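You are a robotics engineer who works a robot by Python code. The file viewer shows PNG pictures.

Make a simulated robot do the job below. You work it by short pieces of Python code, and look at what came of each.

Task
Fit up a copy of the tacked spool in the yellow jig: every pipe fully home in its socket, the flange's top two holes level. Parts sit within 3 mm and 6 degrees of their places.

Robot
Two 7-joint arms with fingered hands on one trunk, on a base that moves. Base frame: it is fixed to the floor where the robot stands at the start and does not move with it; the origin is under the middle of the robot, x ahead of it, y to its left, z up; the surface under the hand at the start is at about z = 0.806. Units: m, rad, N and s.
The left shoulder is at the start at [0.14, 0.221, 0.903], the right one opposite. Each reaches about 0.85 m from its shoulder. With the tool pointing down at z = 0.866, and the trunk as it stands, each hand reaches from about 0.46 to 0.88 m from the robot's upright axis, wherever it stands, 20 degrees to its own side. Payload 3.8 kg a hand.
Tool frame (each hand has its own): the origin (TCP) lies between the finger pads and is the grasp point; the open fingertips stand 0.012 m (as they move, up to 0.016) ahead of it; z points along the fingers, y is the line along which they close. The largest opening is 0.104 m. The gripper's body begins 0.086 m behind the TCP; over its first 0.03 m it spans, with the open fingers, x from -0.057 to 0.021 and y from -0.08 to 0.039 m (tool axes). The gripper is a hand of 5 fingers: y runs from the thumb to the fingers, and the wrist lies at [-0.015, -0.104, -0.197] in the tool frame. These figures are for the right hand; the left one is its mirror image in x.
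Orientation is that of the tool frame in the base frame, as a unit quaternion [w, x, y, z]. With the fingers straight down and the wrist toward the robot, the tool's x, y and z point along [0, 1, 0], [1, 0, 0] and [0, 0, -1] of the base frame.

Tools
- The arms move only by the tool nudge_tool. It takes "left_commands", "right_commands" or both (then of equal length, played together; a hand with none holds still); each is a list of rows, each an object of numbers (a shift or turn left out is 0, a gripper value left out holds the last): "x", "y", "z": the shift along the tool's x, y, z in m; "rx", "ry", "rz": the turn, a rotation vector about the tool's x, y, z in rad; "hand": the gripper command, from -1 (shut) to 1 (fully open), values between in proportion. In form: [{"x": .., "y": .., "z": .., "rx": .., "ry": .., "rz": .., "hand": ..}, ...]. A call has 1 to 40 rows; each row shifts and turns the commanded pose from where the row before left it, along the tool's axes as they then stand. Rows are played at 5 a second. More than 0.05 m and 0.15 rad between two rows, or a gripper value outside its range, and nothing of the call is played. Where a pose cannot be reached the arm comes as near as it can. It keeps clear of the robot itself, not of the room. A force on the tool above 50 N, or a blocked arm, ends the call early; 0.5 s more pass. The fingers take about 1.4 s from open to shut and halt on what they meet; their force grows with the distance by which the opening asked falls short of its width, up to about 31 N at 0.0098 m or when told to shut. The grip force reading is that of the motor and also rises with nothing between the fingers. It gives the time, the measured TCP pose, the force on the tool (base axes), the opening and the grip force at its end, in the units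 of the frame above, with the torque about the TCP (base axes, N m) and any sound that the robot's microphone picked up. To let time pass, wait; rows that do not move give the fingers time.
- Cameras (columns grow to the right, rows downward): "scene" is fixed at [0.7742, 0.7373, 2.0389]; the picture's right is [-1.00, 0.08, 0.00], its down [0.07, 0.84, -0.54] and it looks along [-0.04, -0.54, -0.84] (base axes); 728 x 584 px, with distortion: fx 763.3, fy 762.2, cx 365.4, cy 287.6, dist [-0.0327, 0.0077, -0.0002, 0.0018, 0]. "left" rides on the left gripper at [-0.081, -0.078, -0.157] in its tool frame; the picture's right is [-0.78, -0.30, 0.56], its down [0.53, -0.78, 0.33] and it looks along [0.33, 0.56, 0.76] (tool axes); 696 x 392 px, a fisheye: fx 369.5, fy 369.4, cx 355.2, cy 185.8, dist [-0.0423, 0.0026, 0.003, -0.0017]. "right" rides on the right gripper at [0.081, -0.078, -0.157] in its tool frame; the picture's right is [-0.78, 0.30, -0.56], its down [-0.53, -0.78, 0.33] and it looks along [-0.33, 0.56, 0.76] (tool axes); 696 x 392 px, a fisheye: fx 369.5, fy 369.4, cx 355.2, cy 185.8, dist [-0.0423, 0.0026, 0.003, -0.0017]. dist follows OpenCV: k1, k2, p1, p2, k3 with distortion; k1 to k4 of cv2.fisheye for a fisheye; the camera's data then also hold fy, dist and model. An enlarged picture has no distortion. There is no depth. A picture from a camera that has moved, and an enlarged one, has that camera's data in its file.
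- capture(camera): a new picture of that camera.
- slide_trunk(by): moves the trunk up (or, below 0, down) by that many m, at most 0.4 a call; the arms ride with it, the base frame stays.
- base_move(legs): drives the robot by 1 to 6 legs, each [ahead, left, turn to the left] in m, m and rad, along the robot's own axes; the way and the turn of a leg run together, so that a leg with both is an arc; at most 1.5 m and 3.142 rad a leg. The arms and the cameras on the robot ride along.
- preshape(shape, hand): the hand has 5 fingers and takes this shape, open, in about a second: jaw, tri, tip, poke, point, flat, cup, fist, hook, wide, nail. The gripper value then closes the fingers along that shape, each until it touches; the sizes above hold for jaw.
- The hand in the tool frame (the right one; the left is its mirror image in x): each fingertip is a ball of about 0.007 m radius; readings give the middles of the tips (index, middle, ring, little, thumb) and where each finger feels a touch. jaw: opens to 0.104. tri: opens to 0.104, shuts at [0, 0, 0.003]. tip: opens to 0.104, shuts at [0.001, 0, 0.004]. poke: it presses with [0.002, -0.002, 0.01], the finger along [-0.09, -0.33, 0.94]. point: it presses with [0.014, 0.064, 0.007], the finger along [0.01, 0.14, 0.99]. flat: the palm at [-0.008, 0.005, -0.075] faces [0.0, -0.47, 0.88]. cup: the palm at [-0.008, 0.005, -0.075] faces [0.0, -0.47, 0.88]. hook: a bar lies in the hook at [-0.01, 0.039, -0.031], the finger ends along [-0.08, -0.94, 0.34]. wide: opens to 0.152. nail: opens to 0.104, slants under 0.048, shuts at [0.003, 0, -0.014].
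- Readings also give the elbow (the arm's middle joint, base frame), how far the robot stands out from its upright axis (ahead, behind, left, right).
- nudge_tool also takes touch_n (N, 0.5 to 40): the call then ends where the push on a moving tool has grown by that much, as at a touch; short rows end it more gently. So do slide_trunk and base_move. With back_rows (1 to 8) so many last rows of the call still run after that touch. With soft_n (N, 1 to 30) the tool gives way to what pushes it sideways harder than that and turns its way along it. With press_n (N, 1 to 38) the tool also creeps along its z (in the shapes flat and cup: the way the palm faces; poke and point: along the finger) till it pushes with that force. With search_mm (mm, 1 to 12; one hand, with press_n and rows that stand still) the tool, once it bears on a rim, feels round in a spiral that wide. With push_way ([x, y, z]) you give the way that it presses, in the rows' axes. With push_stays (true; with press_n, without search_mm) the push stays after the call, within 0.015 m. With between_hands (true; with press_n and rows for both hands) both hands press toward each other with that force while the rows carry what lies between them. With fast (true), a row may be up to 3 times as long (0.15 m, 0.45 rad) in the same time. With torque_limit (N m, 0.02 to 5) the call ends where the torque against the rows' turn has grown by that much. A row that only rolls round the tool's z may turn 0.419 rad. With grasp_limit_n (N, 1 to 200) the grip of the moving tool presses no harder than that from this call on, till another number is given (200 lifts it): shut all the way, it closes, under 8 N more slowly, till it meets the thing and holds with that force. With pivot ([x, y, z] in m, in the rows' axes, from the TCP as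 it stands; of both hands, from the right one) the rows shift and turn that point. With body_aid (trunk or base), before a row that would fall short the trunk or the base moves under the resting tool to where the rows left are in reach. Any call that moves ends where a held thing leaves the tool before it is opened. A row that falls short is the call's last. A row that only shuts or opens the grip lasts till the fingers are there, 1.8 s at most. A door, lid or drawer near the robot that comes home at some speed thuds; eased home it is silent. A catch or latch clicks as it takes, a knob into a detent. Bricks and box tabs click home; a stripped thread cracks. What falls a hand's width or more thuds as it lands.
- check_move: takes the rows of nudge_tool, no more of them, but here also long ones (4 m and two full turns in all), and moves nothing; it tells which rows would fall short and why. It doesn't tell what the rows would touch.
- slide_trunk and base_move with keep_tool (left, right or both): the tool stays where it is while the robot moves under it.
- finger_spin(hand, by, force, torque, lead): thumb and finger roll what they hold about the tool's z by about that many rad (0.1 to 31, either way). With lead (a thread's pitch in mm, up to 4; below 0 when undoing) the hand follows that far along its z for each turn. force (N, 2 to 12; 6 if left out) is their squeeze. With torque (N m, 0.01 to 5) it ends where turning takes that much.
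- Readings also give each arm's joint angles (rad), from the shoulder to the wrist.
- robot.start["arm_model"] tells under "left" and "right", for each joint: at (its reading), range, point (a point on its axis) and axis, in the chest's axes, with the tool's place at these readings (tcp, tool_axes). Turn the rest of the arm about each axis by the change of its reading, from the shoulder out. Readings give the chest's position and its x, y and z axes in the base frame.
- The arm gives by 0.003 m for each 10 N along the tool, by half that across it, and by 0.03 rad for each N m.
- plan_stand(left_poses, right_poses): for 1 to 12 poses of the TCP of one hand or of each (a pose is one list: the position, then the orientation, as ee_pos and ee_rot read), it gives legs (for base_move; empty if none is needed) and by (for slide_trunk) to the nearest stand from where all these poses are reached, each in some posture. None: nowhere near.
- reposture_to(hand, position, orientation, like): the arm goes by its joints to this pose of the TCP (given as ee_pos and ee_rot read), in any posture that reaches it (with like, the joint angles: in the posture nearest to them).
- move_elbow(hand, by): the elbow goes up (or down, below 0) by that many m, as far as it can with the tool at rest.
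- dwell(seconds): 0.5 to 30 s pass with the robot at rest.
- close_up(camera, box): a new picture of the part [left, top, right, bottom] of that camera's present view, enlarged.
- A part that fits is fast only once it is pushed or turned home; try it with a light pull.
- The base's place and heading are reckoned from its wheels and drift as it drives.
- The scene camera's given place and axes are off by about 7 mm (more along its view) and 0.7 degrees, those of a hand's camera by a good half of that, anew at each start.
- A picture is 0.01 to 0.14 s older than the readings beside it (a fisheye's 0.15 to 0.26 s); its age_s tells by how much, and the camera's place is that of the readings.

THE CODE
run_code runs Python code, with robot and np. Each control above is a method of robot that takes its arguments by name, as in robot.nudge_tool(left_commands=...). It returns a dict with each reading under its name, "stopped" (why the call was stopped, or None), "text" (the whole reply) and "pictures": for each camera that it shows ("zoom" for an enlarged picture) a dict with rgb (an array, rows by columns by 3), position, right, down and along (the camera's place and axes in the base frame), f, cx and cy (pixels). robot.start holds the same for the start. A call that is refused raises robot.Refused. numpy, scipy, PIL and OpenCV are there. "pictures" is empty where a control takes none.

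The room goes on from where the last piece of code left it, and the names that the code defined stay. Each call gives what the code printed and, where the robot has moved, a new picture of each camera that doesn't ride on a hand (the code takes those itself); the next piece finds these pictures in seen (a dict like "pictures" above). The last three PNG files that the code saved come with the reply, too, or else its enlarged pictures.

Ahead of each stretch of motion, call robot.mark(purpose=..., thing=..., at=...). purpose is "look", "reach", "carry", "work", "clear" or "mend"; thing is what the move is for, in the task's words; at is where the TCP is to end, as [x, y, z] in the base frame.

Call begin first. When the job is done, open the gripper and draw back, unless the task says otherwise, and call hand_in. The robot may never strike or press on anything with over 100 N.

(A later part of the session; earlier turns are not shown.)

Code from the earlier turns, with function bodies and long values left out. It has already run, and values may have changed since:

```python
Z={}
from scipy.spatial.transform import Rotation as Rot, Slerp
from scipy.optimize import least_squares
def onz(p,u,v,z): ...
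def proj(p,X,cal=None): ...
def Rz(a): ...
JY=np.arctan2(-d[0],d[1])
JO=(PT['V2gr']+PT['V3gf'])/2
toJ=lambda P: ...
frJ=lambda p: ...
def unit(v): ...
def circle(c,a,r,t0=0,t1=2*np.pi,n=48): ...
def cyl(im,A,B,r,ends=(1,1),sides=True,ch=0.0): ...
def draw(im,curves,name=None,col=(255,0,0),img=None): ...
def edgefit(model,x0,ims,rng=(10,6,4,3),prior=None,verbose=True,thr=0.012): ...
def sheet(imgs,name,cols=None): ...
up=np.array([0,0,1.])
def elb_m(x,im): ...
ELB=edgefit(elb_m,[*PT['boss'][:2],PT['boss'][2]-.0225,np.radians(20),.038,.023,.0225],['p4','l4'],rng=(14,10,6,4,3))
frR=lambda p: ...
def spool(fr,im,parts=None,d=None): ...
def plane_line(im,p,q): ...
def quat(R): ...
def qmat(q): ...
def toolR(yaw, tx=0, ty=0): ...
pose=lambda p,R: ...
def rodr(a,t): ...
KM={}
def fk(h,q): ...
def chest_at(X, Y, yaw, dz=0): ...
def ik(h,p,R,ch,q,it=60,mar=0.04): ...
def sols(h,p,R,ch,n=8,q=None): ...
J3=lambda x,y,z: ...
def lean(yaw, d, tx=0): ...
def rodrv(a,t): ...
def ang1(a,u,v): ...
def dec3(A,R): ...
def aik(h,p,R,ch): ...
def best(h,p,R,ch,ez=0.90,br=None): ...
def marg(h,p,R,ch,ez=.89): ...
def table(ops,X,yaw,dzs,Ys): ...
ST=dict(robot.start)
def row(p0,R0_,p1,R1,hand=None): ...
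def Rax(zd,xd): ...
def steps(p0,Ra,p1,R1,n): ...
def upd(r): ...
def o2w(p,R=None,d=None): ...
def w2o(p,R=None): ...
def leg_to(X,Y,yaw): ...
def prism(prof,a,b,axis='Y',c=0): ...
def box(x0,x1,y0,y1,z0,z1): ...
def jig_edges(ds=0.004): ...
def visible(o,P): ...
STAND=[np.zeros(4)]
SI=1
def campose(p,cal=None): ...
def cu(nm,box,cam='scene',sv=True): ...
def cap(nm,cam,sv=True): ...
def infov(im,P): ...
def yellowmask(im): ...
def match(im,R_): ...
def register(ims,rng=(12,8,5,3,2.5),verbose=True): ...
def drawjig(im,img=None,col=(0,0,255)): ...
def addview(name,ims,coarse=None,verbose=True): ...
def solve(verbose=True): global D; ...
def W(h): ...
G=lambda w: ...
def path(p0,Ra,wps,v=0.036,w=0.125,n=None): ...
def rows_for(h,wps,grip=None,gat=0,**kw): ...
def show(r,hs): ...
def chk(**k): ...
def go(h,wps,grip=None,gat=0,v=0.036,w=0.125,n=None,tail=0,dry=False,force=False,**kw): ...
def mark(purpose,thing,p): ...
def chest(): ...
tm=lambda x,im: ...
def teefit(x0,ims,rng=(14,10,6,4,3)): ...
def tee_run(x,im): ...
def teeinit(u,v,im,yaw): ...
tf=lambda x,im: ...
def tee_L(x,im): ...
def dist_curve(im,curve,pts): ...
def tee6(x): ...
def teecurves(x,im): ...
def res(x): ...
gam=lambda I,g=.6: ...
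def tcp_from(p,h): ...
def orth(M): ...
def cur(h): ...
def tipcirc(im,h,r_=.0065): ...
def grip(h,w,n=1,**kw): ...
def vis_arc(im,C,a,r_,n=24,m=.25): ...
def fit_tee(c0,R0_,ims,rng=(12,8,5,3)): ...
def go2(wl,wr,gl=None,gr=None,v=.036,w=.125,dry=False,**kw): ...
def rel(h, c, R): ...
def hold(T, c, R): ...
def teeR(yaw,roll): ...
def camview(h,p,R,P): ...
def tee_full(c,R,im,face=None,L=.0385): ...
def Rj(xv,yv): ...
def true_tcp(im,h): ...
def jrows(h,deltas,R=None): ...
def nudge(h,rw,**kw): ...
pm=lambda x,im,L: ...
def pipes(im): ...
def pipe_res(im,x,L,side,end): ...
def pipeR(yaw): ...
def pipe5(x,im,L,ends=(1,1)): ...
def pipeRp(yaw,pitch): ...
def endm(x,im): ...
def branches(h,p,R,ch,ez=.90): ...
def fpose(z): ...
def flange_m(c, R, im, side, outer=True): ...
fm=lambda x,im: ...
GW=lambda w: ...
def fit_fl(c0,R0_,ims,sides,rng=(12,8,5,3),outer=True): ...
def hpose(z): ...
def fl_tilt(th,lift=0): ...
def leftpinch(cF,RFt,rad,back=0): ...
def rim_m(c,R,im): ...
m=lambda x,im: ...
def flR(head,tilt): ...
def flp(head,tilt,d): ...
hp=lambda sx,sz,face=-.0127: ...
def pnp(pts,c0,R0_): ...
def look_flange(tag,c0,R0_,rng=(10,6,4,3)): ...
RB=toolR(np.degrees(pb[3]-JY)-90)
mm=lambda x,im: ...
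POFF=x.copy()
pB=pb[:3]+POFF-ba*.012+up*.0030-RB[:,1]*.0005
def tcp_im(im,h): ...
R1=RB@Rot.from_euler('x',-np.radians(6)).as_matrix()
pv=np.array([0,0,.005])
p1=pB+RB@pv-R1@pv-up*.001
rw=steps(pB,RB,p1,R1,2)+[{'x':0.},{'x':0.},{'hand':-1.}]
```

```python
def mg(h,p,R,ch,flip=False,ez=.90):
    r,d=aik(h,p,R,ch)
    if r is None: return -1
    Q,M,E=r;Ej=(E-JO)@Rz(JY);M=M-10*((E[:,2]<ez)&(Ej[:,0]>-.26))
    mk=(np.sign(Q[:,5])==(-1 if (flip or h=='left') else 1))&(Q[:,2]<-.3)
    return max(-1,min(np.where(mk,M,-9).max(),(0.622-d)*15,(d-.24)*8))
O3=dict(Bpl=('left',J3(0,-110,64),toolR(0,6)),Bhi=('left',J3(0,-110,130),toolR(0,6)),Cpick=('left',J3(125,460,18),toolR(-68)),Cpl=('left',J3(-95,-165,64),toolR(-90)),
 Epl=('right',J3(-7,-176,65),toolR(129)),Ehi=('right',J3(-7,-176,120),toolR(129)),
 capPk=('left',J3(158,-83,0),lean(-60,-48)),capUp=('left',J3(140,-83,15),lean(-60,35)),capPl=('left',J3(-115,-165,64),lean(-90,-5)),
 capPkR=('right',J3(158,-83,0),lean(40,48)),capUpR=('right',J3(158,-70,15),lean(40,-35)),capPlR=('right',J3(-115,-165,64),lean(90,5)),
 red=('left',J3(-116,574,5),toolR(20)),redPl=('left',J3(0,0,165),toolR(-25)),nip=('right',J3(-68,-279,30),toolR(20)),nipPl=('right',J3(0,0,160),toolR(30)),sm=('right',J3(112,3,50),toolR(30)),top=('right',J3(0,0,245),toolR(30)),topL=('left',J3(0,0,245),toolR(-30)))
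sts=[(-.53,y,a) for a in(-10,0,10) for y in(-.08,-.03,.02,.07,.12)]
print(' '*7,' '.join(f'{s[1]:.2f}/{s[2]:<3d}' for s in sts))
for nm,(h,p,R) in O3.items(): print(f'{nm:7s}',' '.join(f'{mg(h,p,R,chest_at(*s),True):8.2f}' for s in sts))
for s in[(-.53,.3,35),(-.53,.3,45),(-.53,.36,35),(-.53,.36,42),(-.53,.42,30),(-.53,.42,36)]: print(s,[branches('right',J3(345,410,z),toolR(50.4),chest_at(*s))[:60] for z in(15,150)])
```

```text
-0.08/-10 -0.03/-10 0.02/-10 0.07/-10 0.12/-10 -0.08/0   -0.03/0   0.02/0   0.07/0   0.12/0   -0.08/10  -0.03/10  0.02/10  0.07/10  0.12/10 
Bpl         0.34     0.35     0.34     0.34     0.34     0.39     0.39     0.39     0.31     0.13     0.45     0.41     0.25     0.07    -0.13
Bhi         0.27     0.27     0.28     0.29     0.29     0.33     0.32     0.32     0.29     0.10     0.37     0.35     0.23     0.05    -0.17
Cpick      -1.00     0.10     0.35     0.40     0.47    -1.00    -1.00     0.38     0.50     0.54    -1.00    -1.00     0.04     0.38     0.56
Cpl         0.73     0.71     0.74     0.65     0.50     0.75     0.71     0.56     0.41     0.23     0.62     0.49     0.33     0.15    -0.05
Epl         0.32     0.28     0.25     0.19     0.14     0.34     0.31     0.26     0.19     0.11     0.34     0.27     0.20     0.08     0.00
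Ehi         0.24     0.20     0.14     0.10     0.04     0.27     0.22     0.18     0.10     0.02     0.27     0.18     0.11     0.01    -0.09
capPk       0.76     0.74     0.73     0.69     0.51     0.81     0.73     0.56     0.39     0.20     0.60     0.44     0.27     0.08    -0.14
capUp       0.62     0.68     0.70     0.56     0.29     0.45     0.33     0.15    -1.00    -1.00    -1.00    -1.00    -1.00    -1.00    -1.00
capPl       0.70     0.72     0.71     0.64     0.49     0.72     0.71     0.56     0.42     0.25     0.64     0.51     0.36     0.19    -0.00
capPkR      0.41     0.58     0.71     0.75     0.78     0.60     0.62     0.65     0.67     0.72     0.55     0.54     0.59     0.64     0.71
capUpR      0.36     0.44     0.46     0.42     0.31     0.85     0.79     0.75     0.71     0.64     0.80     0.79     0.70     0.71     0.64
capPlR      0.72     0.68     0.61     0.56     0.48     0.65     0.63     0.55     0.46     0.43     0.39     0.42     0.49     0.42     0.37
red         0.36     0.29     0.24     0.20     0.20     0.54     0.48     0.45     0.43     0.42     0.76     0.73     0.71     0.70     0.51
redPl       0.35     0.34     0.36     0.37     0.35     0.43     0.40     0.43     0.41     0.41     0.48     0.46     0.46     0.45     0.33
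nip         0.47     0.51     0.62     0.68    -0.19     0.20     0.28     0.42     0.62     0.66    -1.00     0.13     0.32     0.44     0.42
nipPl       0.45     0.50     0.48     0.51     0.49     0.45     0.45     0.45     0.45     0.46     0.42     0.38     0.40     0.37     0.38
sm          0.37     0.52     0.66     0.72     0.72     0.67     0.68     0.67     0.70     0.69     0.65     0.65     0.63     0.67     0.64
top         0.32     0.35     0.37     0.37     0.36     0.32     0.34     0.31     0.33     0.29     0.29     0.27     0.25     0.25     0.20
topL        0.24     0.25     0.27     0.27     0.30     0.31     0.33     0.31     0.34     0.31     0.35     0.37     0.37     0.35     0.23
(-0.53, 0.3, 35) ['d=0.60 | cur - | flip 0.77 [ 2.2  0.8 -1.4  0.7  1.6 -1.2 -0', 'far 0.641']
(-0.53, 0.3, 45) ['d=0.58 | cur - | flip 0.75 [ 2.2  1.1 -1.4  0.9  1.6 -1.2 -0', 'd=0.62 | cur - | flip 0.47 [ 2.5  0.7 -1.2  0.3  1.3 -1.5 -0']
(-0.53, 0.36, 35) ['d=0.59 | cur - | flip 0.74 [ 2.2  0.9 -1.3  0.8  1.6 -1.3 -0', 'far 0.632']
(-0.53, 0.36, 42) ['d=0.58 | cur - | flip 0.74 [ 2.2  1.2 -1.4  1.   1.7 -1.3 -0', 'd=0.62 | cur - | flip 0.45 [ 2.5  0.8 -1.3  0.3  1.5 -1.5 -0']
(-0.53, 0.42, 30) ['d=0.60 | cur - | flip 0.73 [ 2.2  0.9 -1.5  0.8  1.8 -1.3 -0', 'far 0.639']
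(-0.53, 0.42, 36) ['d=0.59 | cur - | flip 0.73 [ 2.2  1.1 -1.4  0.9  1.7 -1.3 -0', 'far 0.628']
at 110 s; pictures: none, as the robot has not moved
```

```python
import inspect
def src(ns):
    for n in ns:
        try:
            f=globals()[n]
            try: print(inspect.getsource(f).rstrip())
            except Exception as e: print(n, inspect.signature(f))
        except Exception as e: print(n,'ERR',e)
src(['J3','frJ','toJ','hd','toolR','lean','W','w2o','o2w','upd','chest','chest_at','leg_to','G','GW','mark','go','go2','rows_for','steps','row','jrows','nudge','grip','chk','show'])
```

```text
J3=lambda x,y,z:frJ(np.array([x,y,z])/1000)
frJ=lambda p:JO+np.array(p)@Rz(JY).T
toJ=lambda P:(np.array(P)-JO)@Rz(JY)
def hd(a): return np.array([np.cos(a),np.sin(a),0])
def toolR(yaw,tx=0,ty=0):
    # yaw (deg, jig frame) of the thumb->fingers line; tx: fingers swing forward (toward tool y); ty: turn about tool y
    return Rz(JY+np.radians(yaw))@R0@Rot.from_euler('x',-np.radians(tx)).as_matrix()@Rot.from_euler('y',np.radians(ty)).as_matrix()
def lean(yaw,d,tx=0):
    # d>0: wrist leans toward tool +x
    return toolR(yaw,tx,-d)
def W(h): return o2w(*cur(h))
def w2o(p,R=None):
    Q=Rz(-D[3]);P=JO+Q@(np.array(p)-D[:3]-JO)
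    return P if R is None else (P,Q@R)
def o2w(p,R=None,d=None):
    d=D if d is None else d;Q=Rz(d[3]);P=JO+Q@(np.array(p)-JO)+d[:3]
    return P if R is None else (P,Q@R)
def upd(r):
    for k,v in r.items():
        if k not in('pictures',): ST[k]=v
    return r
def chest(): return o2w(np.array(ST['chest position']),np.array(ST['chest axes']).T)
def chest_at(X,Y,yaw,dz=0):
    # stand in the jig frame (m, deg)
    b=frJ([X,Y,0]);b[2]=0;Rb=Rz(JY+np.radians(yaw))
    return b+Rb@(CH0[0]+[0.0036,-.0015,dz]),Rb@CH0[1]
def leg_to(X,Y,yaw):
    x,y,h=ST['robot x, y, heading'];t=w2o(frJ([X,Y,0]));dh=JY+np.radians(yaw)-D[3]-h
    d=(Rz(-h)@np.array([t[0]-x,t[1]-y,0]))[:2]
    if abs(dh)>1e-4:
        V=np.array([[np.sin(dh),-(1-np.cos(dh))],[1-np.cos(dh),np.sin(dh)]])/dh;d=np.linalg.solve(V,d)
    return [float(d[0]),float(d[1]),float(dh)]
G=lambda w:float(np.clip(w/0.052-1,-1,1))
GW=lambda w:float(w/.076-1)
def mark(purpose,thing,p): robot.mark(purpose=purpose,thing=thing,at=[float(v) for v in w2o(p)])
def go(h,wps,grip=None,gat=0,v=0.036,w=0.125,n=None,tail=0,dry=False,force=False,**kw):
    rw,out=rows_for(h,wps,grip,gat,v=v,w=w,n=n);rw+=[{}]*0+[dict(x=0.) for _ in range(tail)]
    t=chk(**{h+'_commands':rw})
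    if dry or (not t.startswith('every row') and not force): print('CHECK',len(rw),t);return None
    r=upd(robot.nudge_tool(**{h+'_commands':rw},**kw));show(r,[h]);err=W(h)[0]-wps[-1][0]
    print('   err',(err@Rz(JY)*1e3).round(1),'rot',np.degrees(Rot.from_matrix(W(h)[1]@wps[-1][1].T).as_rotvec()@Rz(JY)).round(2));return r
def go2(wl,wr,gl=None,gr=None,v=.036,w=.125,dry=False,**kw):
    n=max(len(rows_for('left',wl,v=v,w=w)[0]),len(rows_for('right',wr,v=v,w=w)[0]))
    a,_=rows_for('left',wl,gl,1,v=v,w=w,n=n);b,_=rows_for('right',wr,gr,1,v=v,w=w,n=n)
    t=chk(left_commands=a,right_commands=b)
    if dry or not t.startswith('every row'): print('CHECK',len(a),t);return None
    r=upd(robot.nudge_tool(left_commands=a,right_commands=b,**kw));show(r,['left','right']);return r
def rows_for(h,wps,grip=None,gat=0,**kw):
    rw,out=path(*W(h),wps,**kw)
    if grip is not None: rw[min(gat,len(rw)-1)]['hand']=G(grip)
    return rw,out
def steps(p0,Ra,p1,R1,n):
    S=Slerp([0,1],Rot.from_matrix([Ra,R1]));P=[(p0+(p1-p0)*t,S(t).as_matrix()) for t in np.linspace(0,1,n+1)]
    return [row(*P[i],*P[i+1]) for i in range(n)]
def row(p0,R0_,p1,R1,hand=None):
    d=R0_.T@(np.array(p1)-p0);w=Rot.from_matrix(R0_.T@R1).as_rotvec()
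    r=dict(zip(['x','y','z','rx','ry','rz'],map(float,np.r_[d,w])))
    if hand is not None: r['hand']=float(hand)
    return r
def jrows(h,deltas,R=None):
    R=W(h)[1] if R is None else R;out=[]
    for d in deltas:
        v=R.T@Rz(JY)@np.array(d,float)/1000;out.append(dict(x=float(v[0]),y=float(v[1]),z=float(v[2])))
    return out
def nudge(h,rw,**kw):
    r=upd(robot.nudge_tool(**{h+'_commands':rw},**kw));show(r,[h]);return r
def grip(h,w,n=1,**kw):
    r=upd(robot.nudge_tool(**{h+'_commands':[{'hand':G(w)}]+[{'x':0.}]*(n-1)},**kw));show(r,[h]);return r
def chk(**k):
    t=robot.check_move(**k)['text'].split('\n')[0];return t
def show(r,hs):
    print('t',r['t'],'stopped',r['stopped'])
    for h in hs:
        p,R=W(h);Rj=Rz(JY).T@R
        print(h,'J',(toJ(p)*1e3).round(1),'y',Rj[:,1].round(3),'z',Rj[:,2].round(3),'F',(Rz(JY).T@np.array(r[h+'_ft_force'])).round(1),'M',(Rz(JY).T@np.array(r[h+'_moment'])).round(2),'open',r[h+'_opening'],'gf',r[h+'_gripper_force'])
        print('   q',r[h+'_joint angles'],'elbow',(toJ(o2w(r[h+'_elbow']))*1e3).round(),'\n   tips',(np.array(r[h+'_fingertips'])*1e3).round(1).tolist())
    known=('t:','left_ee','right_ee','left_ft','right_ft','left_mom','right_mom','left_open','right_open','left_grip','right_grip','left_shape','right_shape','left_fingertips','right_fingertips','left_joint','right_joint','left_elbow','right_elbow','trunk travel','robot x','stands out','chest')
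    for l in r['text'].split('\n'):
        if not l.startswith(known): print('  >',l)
at 110 s; pictures: none, as the robot has not moved
```

```python
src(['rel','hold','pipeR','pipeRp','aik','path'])
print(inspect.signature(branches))
cap('s_now','scene');cap('l_now','left');cap('r_now','right')
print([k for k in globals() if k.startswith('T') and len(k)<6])
```

```text
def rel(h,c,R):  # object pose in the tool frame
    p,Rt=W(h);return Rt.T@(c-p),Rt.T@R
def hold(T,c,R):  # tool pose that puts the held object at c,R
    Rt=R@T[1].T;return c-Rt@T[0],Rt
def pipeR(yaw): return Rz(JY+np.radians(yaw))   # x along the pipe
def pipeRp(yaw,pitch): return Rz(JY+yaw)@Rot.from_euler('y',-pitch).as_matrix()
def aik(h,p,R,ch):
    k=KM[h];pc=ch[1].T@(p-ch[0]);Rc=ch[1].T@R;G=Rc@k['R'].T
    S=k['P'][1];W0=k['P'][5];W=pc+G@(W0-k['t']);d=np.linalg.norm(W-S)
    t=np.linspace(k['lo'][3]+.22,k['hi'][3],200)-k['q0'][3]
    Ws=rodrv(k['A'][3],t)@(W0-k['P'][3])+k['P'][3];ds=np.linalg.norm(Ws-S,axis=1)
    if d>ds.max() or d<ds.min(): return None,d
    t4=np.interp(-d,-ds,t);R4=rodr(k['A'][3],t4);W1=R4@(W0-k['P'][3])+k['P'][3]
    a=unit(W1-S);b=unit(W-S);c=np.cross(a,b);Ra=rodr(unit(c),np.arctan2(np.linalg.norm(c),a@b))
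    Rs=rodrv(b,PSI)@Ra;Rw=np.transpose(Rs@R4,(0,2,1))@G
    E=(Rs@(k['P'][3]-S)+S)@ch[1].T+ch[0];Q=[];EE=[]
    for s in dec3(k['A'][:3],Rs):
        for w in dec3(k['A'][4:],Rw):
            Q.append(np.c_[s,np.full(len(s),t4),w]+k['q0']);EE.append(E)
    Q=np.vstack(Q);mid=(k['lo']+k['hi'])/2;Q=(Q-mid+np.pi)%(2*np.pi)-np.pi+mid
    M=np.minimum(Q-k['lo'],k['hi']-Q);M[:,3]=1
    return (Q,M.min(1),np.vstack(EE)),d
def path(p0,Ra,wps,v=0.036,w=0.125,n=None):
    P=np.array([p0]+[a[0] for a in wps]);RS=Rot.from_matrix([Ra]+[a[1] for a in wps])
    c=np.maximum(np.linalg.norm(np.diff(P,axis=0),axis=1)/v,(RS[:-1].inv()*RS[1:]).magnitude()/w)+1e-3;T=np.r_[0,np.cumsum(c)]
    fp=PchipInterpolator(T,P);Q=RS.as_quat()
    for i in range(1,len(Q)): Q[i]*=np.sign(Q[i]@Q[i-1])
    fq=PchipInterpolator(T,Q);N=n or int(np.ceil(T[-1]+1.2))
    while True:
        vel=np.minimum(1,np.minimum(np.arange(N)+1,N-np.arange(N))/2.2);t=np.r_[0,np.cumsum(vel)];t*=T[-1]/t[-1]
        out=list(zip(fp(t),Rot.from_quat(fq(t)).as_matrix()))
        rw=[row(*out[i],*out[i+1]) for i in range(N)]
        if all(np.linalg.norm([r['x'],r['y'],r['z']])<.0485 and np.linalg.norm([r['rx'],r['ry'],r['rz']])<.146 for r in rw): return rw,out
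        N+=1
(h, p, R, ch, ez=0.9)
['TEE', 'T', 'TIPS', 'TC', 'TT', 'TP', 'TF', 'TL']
at 110 s; pictures: s_now.png, l_now.png, r_now.png
```

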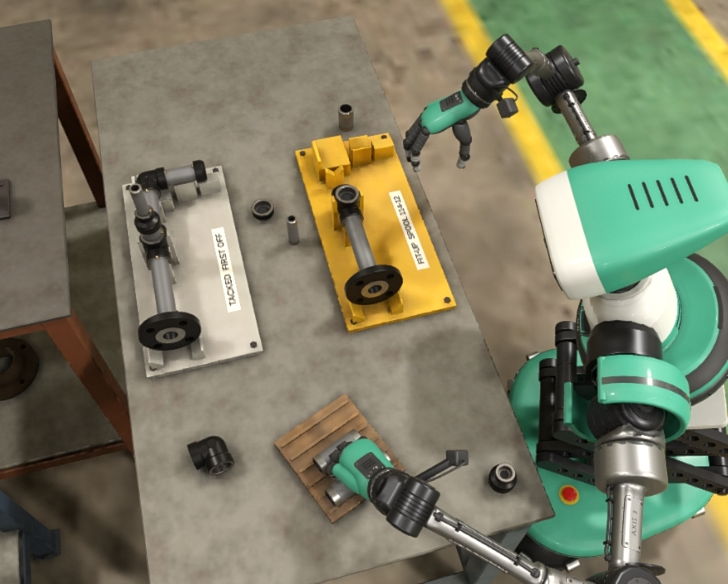

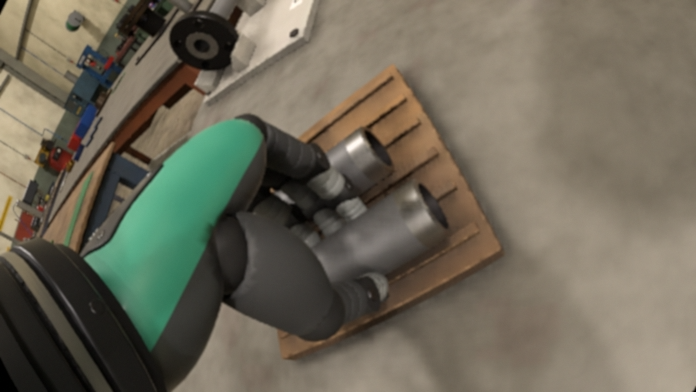

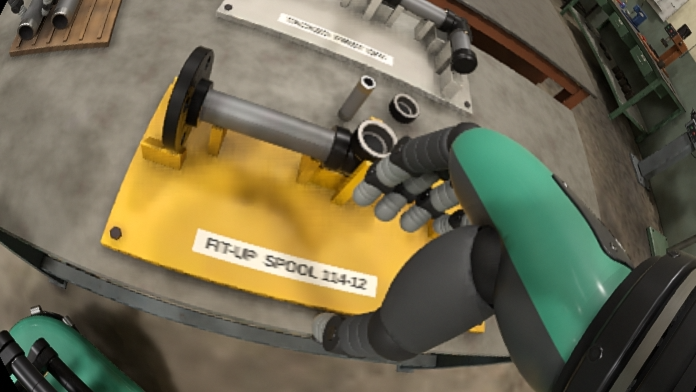

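```python
p,R=W('left')
# reach checks for next stands
for st in [(-.53,.36,42),(-.525,.36,45),(-.525,.33,45),(-.525,.39,40),(-.525,.42,35),(-.525,.45,30)]:
    ch=chest_at(*st)
    print(st,[round(mg('right',J3(343,408,z),toolR(56,tx),ch,flip=True),2) for z,tx in((14,0),(60,0),(110,0),(14,8),(110,8))])
for st in [(-.53,.02,-10),(-.53,.02,0),(-.53,.06,-5),(-.53,-.02,0)]:
    ch=chest_at(*st)
    print(st,'B',[round(mg('left',J3(0,-85,z),toolR(0,6),ch),2) for z in(60,130)],'elb',[round(mg('right',J3(-5,-170,z),toolR(135),ch,flip=True),2) for z in(65,130)],
      'C',[round(mg('left',J3(120,460,z),toolR(-68),ch),2) for z in(20,110)],[round(mg('left',J3(-90,-165,z),toolR(-90),ch),2) for z in(60,130)])
wp=[(p+up*.03,R),(p+up*.07,R),(J3(30,400,190),toolR(-35,3))]
go('left',wp,dry=True)
```

```text
(-0.53, 0.36, 42) [np.float64(0.56), np.float64(0.39), np.float64(0.15), np.float64(0.83), np.float64(0.45)]
(-0.525, 0.36, 45) [np.float64(0.68), np.float64(0.52), np.float64(0.27), np.float64(0.82), np.float64(0.57)]
(-0.525, 0.33, 45) [np.float64(0.67), np.float64(0.5), np.float64(0.26), np.float64(0.85), np.float64(0.57)]
(-0.525, 0.39, 40) [np.float64(0.6), np.float64(0.43), np.float64(0.19), np.float64(0.83), np.float64(0.48)]
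(-0.525, 0.42, 35) [np.float64(0.49), np.float64(0.32), np.float64(0.08), np.float64(0.74), np.float64(0.37)]
(-0.525, 0.45, 30) [np.float64(0.34), np.float64(0.18), -1, np.float64(0.59), np.float64(0.22)]
(-0.53, 0.02, -10) B [np.float64(0.35), np.float64(0.28)] elb [np.float64(0.2), np.float64(0.08)] C [np.float64(0.32), np.float64(0.16)] [np.float64(0.75), np.float64(0.63)]
(-0.53, 0.02, 0) B [np.float64(0.4), np.float64(0.32)] elb [np.float64(0.23), np.float64(0.11)] C [np.float64(0.42), np.float64(0.05)] [np.float64(0.56), np.float64(0.51)]
(-0.53, 0.06, -5) B [np.float64(0.36), np.float64(0.28)] elb [np.float64(0.19), np.float64(0.07)] C [np.float64(0.45), np.float64(0.28)] [np.float64(0.57), np.float64(0.51)]
(-0.53, -0.02, 0) B [np.float64(0.4), np.float64(0.33)] elb [np.float64(0.25), np.float64(0.15)] C [np.float64(0.09), -1] [np.float64(0.68), np.float64(0.6)]
CHECK 10 every row is in reach
at 110 s; pictures: scene
```

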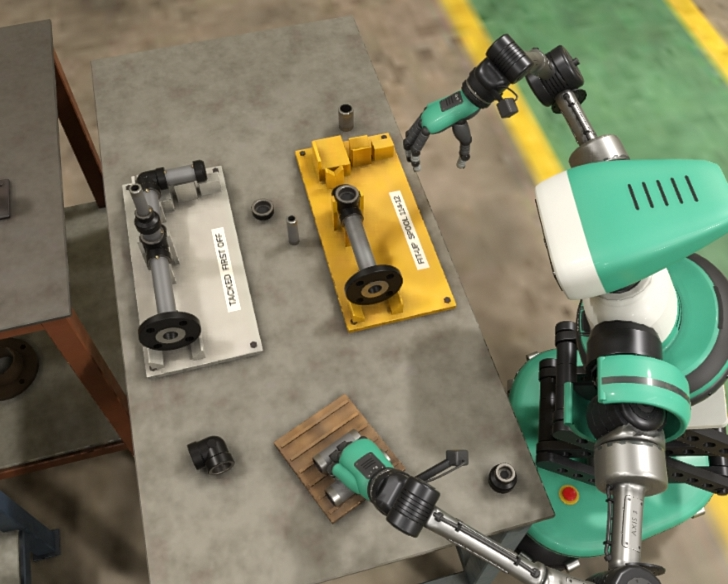

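```python
p,R=W('left')
wp=[(p+up*.025,R),(p+up*.06,R),(J3(20,420,190),toolR(-35,3))]
mark('carry','middle pipe',wp[-1][0])
go('left',wp,tail=2,v=.03)
cap('lB','left');
cu('lBz',[250,130,520,330],'left');
```

```text
t 112.3 stopped None
left J [ 20.8 420.9 188.1] y [ 0.819 -0.571  0.057] z [ 0.048 -0.031 -0.998] F [ 0.  -0.8 -2. ] M [-0.01  0.   -0.03] open 0.0245 gf 31.1
   q [2.597, 1.215, -1.253, 2.019, 1.695, -1.672, 0.665] elbow [-118.  751.  176.] 
   tips [[-7.5, 20.7, 3.7], [10.2, 20.8, 4.2], [27.4, 19.8, 0.0], [43.1, 18.4, -11.9], [-1.4, -20.2, 3.5]]
  > left_mean force: [0.27, -0.19, -2.99]
  > left_touch: [[-0.0068, 0.0167, 0.0029], [0.0104, 0.0168, 0.0041], [0.0266, 0.0169, 0.0014], -, [-0.0005, -0.016, 0.003]]
  > right_mean force: [0.46, 0.09, 0.03]
  > left joints allow a turn about the tool's z of: [1.92, -0.873]
   err [ 0.8  0.9 -1.9] rot [-0.06 -0.26  0.11]
at 112 s; pictures: scene, lB.png, lBz.png
```

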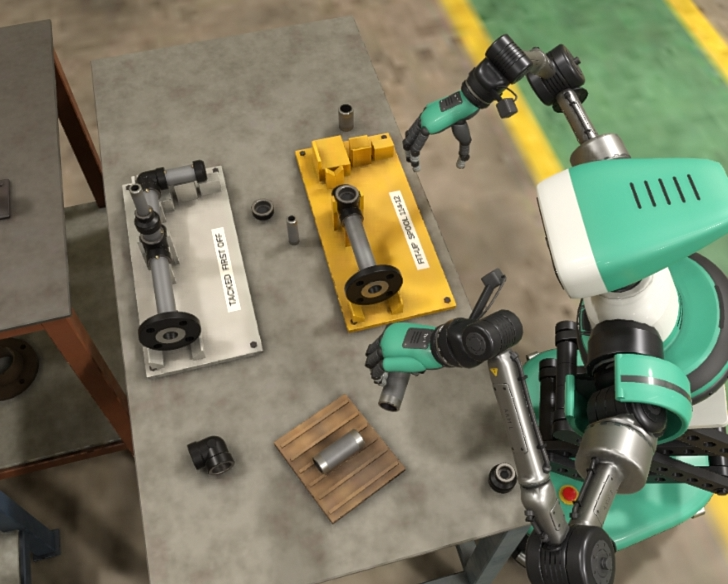

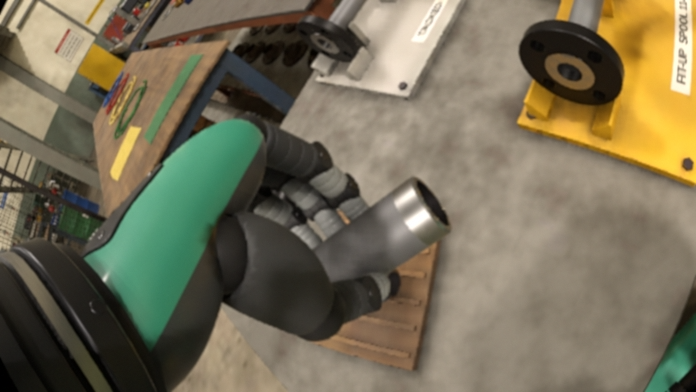

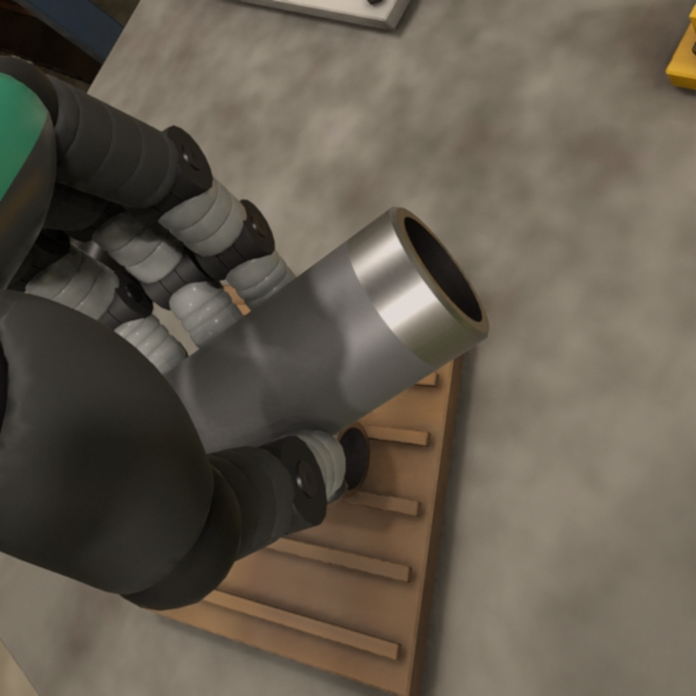

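```python
p,R=W('left')
c=p+R@np.array([.012,.0006,.0033]);a=R[:,0];aj=Rz(JY).T@a
u=proj(cap('s0','scene',False) and 's0',c);cu('sB',[u[0]-45,u[1]-45,u[0]+45,u[1]+45],sv=False)
def pipeT(x,im,L,h,ends=(1,1)):
    p,R=Z[im].get('tcp_'+h,None) or W(h)
    c=p+R@x[:3];a=R@unit([1,x[3],x[4]])
    o=cyl(im,c-a*L/2,c+a*L/2,.0167,ends=ends,ch=.0008)
    return o+[vis_arc(im,c+s_*a*(L/2-.013),a,.0167) for s_,e in zip((-1,1),ends) if e]
def mB(x,im):
    o=pipeT(x,im,.115,'left',(1,0) if im[0]=='l' else (0,1))
    if im[0]=='l': o[0]=o[0][:10];o[1]=o[1][:7]
    else: o[0]=o[0][-8:];o[1]=o[1][-8:]
    return o
x0=np.array([.012,.0006,.0033,0,0])
xB=edgefit(mB,x0,['lBz'],rng=(14,8,5,3));print(xB*1e3)
u=proj('s0',np.array([*ELB[:3]]));cu('sE',[u[0]-40,u[1]-40,u[0]+40,u[1]+40],sv=False)
sheet([draw('lBz',mB(xB,'lBz')),draw('sB',mB(xB,'sB'))],'a.png');draw('sE',elb_m(ELB,'sE'),'b.png');
```

```text
edgefit n 63 med 0.44 inl 0.87
[ 11.736    1.0697   3.0627 -56.272   -6.6681]
at 112 s; pictures: a.png, b.png
```

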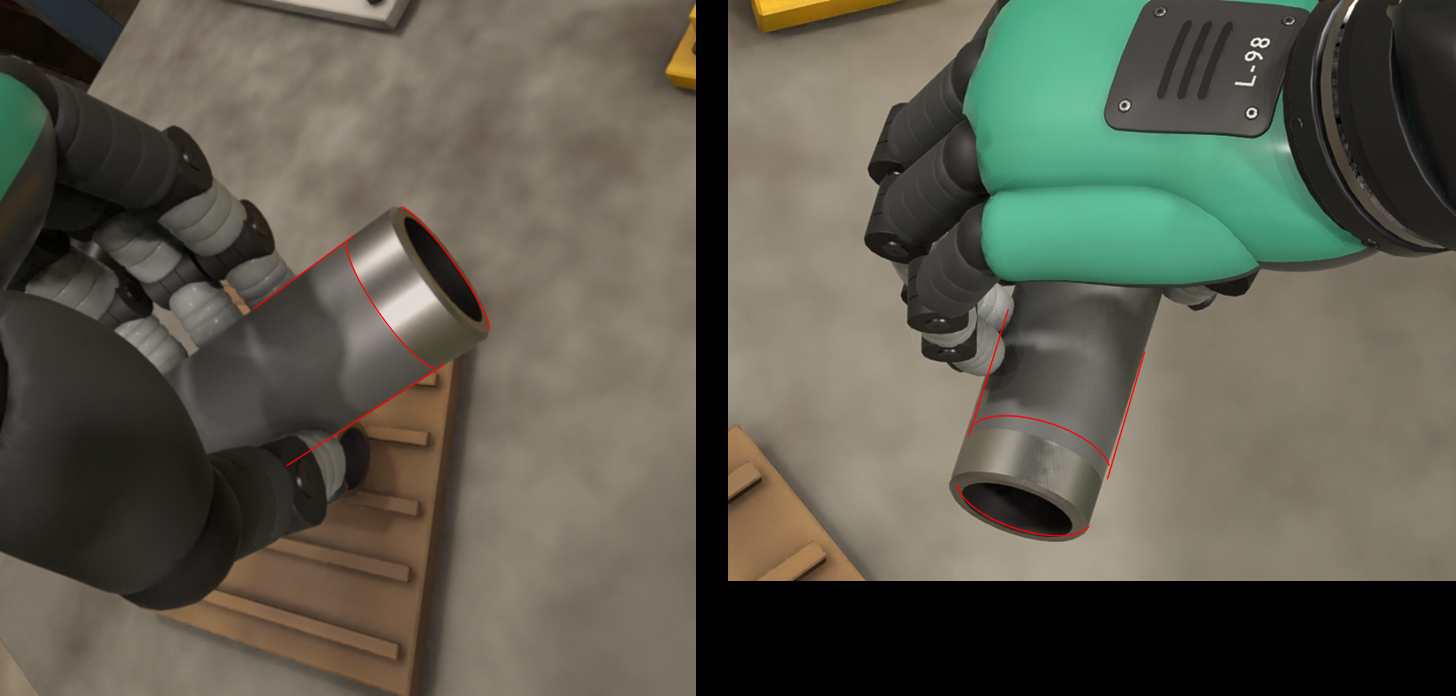

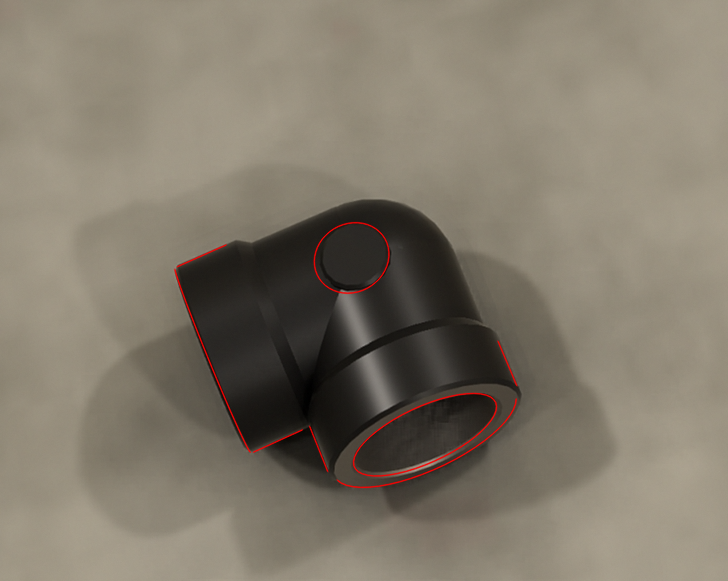

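```python
XB=xB.copy()
leg=leg_to(-.527,.36,43);print(leg)
mark('reach','elbow',J3(343,408,14))
r=upd(robot.base_move(legs=[leg]))
STAND.append(STAND[-1].copy());SI+=1;D=STAND[SI]
show(r,['left','right']);print(r['robot x, y, heading'],r['stands out'])
cap('r2','right');cap('l2','left');
```

```text
[0.0026197573496501082, -0.05662387275199454, 1.1733499386069746]
t 121.4 stopped stopped in leg 1: the robot was blocked (right forearm on something outside, right, 0.92 m up); the commanded pose is now the measured one
left J [-270.6  849.1  188.6] y [0.894 0.443 0.059] z [ 0.053  0.026 -0.998] F [-0.6  0.3 -1.5] M [-0.03  0.03  0.  ] open 0.0245 gf 30.8
   q [2.595, 1.215, -1.253, 2.019, 1.695, -1.672, 0.663] elbow [-629.  889.  175.] 
   tips [[-4.2, 20.3, 4.1], [11.1, 20.5, 3.9], [27.4, 19.8, 0.0], [43.1, 18.4, -11.9], [-1.5, -20.1, 2.8]]
right J [-31.7 514.7 188.8] y [ 0.651  0.759 -0.001] z [-0.137  0.116 -0.984] F [-0.5 -0.  -0.2] M [ 0.03  0.03 -0.03] open 0.0665 gf 0.0
   q [2.395, 1.089, -1.028, 2.011, -1.382, 1.688, -2.276] elbow [-17. 156. 172.] 
   tips [[6.1, 39.4, 4.1], [-10.8, 39.1, 3.9], [-27.9, 39.5, -0.4], [-42.7, 42.9, -12.2], [-0.6, -39.5, 3.1]]
  > left_touch: [[-0.0058, 0.0177, 0.0027], [0.0098, 0.0168, 0.0035], [0.0265, 0.0153, 0.0007], -, [-0.0018, -0.0162, 0.0037]]
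  > the right forearm leant on something, up to 16 N
  > stops so far: 1
  > stopped in leg 1: the robot was blocked (right forearm on something outside, right, 0.92 m up); the commanded pose is now the measured one
[0.1416, 0.0437, 0.848] [0.56, 0.361, 0.557, 0.544]
at 121 s; pictures: scene, r2.png, l2.png
```

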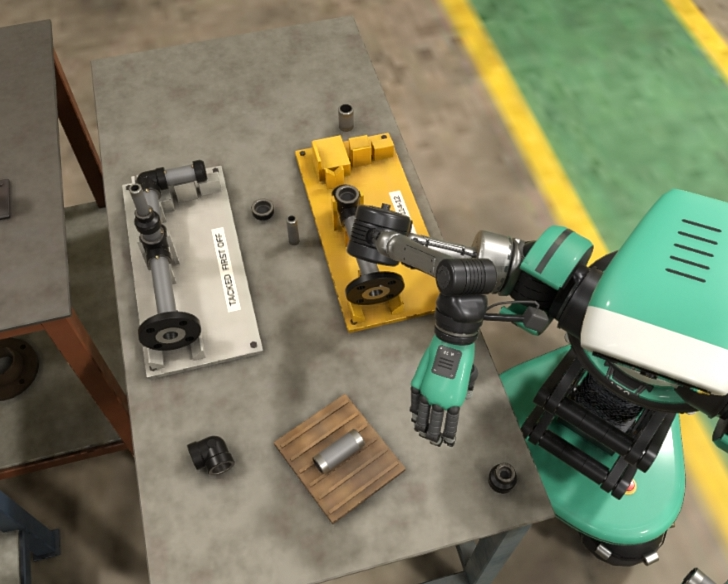

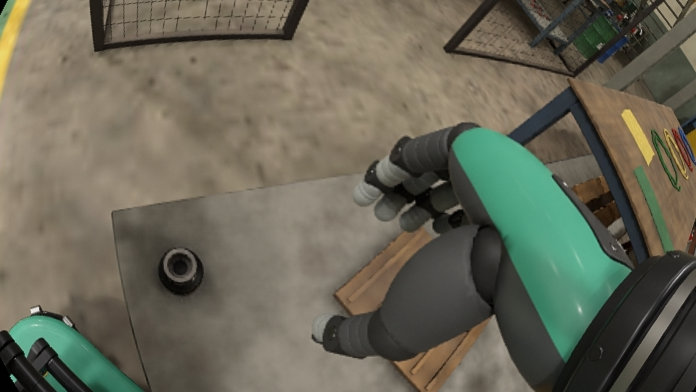

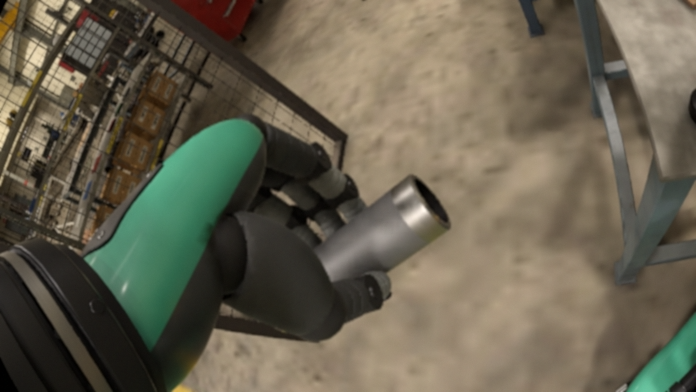

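```python
cu('sF',[325,165,435,325]);cu('sF2',[335,250,415,325]);cu('sT',[315,165,385,235]);
draw('sF',spool(frJ,'sF',['tee','flange']),'sF.png');draw('sF2',spool(frJ,'sF2',['flange']),'sF2.png');draw('sT',spool(frJ,'sT',['tee']),'sT.png');
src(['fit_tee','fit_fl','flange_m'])
```

```text
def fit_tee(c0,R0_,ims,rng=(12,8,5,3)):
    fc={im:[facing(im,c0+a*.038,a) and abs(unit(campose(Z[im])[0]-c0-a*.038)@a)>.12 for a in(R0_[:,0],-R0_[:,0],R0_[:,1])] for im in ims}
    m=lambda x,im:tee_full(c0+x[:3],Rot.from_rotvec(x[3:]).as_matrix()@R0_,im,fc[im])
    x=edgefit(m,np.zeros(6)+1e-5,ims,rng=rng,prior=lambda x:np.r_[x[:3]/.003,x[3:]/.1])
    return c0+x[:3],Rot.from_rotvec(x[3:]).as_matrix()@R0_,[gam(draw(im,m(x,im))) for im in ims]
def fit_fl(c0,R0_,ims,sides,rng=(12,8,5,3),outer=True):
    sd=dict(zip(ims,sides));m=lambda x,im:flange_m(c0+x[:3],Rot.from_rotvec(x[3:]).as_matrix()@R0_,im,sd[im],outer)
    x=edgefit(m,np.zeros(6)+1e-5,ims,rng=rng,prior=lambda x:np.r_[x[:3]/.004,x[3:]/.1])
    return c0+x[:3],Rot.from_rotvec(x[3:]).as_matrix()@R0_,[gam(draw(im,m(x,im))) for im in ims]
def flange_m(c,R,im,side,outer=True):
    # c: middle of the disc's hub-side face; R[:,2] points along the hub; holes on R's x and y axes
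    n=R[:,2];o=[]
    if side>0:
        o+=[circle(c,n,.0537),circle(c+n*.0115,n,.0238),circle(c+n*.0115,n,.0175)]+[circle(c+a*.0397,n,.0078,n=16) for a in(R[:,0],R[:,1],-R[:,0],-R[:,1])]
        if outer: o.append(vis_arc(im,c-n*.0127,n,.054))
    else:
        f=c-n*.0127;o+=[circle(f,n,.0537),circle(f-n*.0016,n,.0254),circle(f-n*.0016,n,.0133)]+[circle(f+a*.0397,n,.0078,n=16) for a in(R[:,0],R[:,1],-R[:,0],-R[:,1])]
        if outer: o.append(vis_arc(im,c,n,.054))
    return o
at 121 s; pictures: sF.png, sF2.png, sT.png
```

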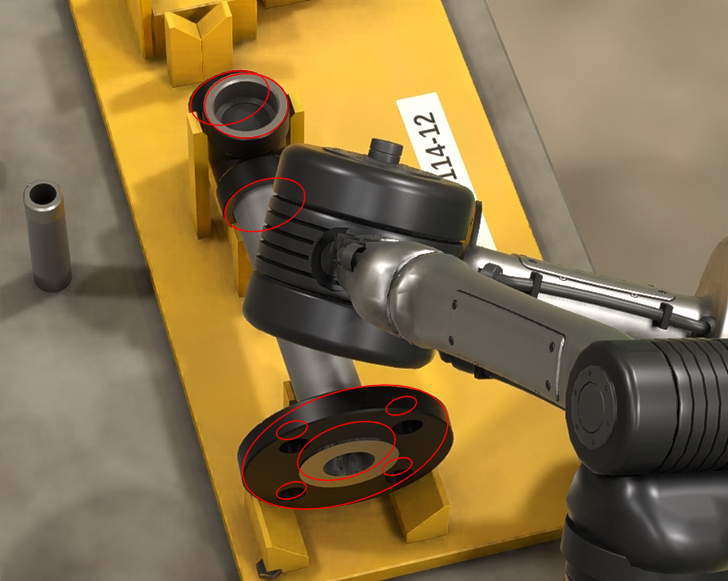

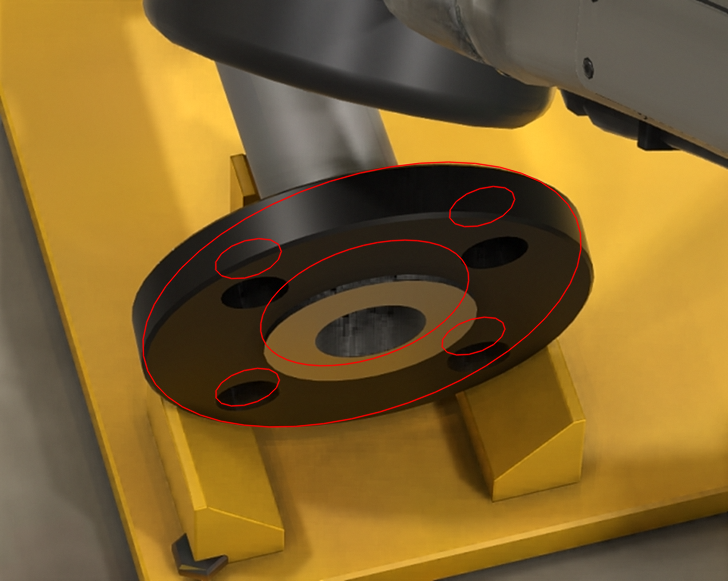

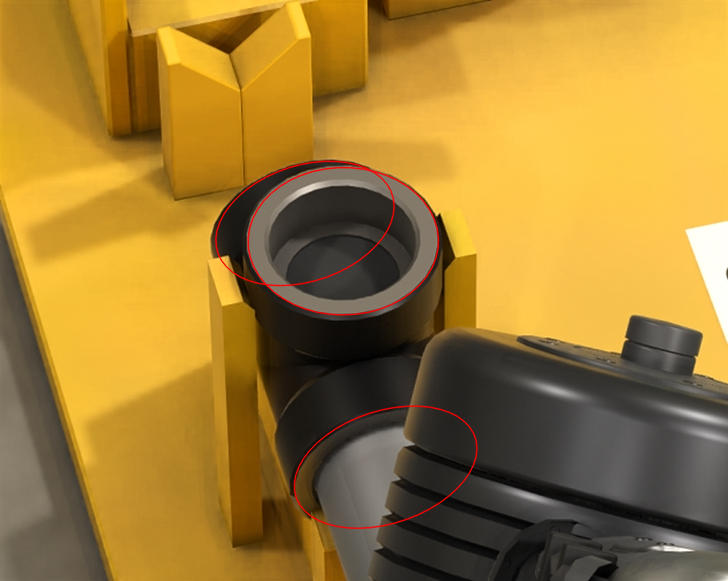

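```python
Rj=Rz(JY)
R0f=Rj@np.array([[1,0,0],[0,0,-1],[0,1,0]])@Rz(np.pi/4)   # z along -Y (hub)
print(Rj.T@R0f[:,2])
# pnp from holes and bore
pts={'h1':(252,293),'h2':(497,252),'h3':(248,395),'h4':(478,356),'b':(369,331)}
def mdl(x):
    c=J3(0,184,60)+Rj@x[:3];R=Rj@Rot.from_rotvec(x[3:]).as_matrix()
    L=np.array([[28.07,12.7,28.07],[-28.07,12.7,28.07],[28.07,12.7,-28.07],[-28.07,12.7,-28.07],[0,14.3,0]])/1e3
    return c+L@R.T
s=least_squares(lambda x:np.r_[(proj('sF2',mdl(x))-np.array(list(pts.values()))).ravel(),x[2]/.0005],np.zeros(6),x_scale=1e-3);print(s.x[:3]*1e3,np.degrees(s.x[3:]),s.fun.round(1))
c0=J3(0,184,60)+Rj@s.x[:3];R0_=Rj@Rot.from_rotvec(s.x[3:]).as_matrix()@Rj.T@R0f
c,Rf,ims=fit_fl(c0,R0_,['sF2'],[-1],rng=(6,4,3))
print(toJ(c)*1e3,(Rj.T@Rf).round(3));sheet(ims,'a.png')
```

```text
[ 0. -1.  0.]
[-0.4162  7.6433  0.1951] [-7.0824  0.2461 -3.697 ] [ 2.9 -0.6 -4.   0.8  0.2 -0.2 -0.1  0.1  1.  -0.   0.4]
  edgefit n 238 med 0.27 inl 0.86
[  1.0494 196.2597  67.807 ] [[ 0.711 -0.701 -0.062]
 [ 0.044  0.132 -0.99 ]
 [ 0.702  0.701  0.124]]
at 121 s; pictures: a.png
```

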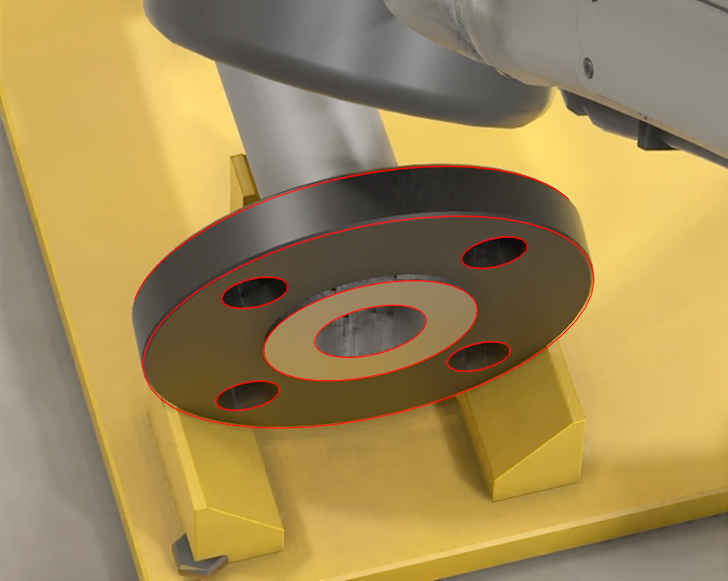

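```python
FLbad=(c.copy(),Rf.copy())
def fk(h,q,ch):
    k=KM[h];P=[np.array(v,float) for v in k['P']];A=[np.array(v,float) for v in k['A']];t=np.array(k['t']);Rt=np.array(k['R'])
    for i in range(7):
        Rr=rodr(A[i],q[i]-k['q0'][i])
        for j in range(i+1,7): P[j]=P[i]+Rr@(P[j]-P[i]);A[j]=Rr@A[j]
        t=P[i]+Rr@(t-P[i]);Rt=Rr@Rt
    return [ch[0]+ch[1]@p for p in P],[ch[1]@a for a in A],ch[0]+ch[1]@t,ch[1]@Rt
ch=chest();P,A,t,Rt=fk('right',ST['right_joint angles'],ch)
print([(toJ(p)*1e3).round() for p in P],(toJ(t)*1e3).round(),(A[3]@Rj).round(2))
x,y,h=ST['robot x, y, heading'];print('base',toJ(o2w([x,y,0]))[:2],np.degrees(h+D[3]-JY))
# housing model overlay
E=P[3];a=A[3]
cu('sA',[330,170,600,340],sv=False)
draw('sA',[circle(E+a*s_,a,.06) for s_ in(-.045,.045)]+[np.array([P[1],P[2],P[3],P[4],P[5]])],'a.png')
def circ_list(h,p,R,ch,flip):
    r,d=aik(h,p,R,ch)
    if r is None: print('no',d);return
    Q,M,E=r;Ej=(E-JO)@Rz(JY);mk=(np.sign(Q[:,5])==(-1 if (flip or h=='left') else 1))&(Q[:,2]<.6)&(M>0)
    print('d',round(d,3))
    for i in np.where(mk)[0][::3]: print('  ',(Ej[i]*1e3).round(),round(M[i],2),Q[i].round(2))
circ_list('right',*W('right'),ch,False)
circ_list('right',J3(343,408,14),toolR(50,3),ch,True)
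for px in[(100,47),(290,37),(448,48),(575,72)]: print((toJ(onz('r2',*px,0.))*1e3).round(),(toJ(onz('r2',*px,0.1))*1e3).round())
print((toJ(onz('l2',343,140,0.))*1e3).round())
```

```text
[array([-325.,  320.,  100.]), array([-283.,  265.,  100.]), array([-206.,  226.,  114.]), array([-20., 155., 169.]), array([-16., 232., 247.]), array([-63., 403., 382.]), array([-48., 433., 339.])] [-33. 514. 191.] [-0.43 -0.63  0.64]
base [-0.5256  0.3554] 37.42225938196269
d 0.383
   [-219.  116.  345.] 0.02 [ 0.75  2.55  0.27  2.01 -0.47  0.93 -2.83]
   [-167.   99.  312.] 0.24 [ 0.64  2.33  0.47  2.01 -0.74  1.05 -2.63]
   [-33. 138. 187.] 0.36 [ 2.61  1.14 -1.28  2.01 -1.32  1.59 -2.3 ]
   [ -6. 178. 146.] 0.21 [ 2.19  1.01 -0.79  2.01 -1.47  1.8  -2.26]
   [  8. 229. 110.] 0.0 [ 1.96  0.83 -0.48  2.01 -1.62  2.01 -2.26]
d 0.575
   [-30. 206. 236.] 0.02 [-0.28  2.36  0.23  0.98  2.84 -0.82 -0.69]
   [-24. 186. 213.] 0.33 [-0.35  2.24  0.5   0.98  2.51 -0.87 -0.55]
   [-18. 173. 186.] 0.27 [ 2.66  1.   -2.3   0.98  2.22 -0.95 -0.44]
   [-12. 168. 156.] 0.53 [ 2.44  1.07 -1.88  0.98  1.94 -1.05 -0.38]
   [ -6. 171. 125.] 0.8 [ 2.17  1.08 -1.41  0.98  1.7  -1.16 -0.34]
   [ -2. 181.  97.] 0.73 [ 1.92  1.03 -0.97  0.98  1.46 -1.28 -0.34]
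   [  2. 199.  71.] 0.61 [ 1.76  0.94 -0.61  0.98  1.23 -1.39 -0.37]
   [  3. 223.  51.] 0.51 [ 1.67  0.82 -0.31  0.98  1.   -1.5  -0.42]
   [  4. 251.  38.] 0.42 [ 1.63  0.69 -0.06  0.98  0.77 -1.59 -0.49]
   [  2. 281.  33.] 0.35 [ 1.64  0.56  0.16  0.98  0.53 -1.66 -0.59]
   [ -1. 312.  35.] 0.3 [ 1.68  0.44  0.37  0.98  0.28 -1.7  -0.69]
   [ -5. 341.  45.] 0.29 [ 1.75  0.32  0.58  0.98  0.03 -1.72 -0.81]
[-348. 1758. -811.] [-329. 1650. -711.]
[ 574. 1742. -811.] [ 514. 1635. -711.]
[1675. 1754. -811.] [1521. 1646. -711.]
[3814. 1775. -811.] [3477. 1665. -711.]
[ 566. 1746. -811.]
at 121 s; pictures: a.png
```

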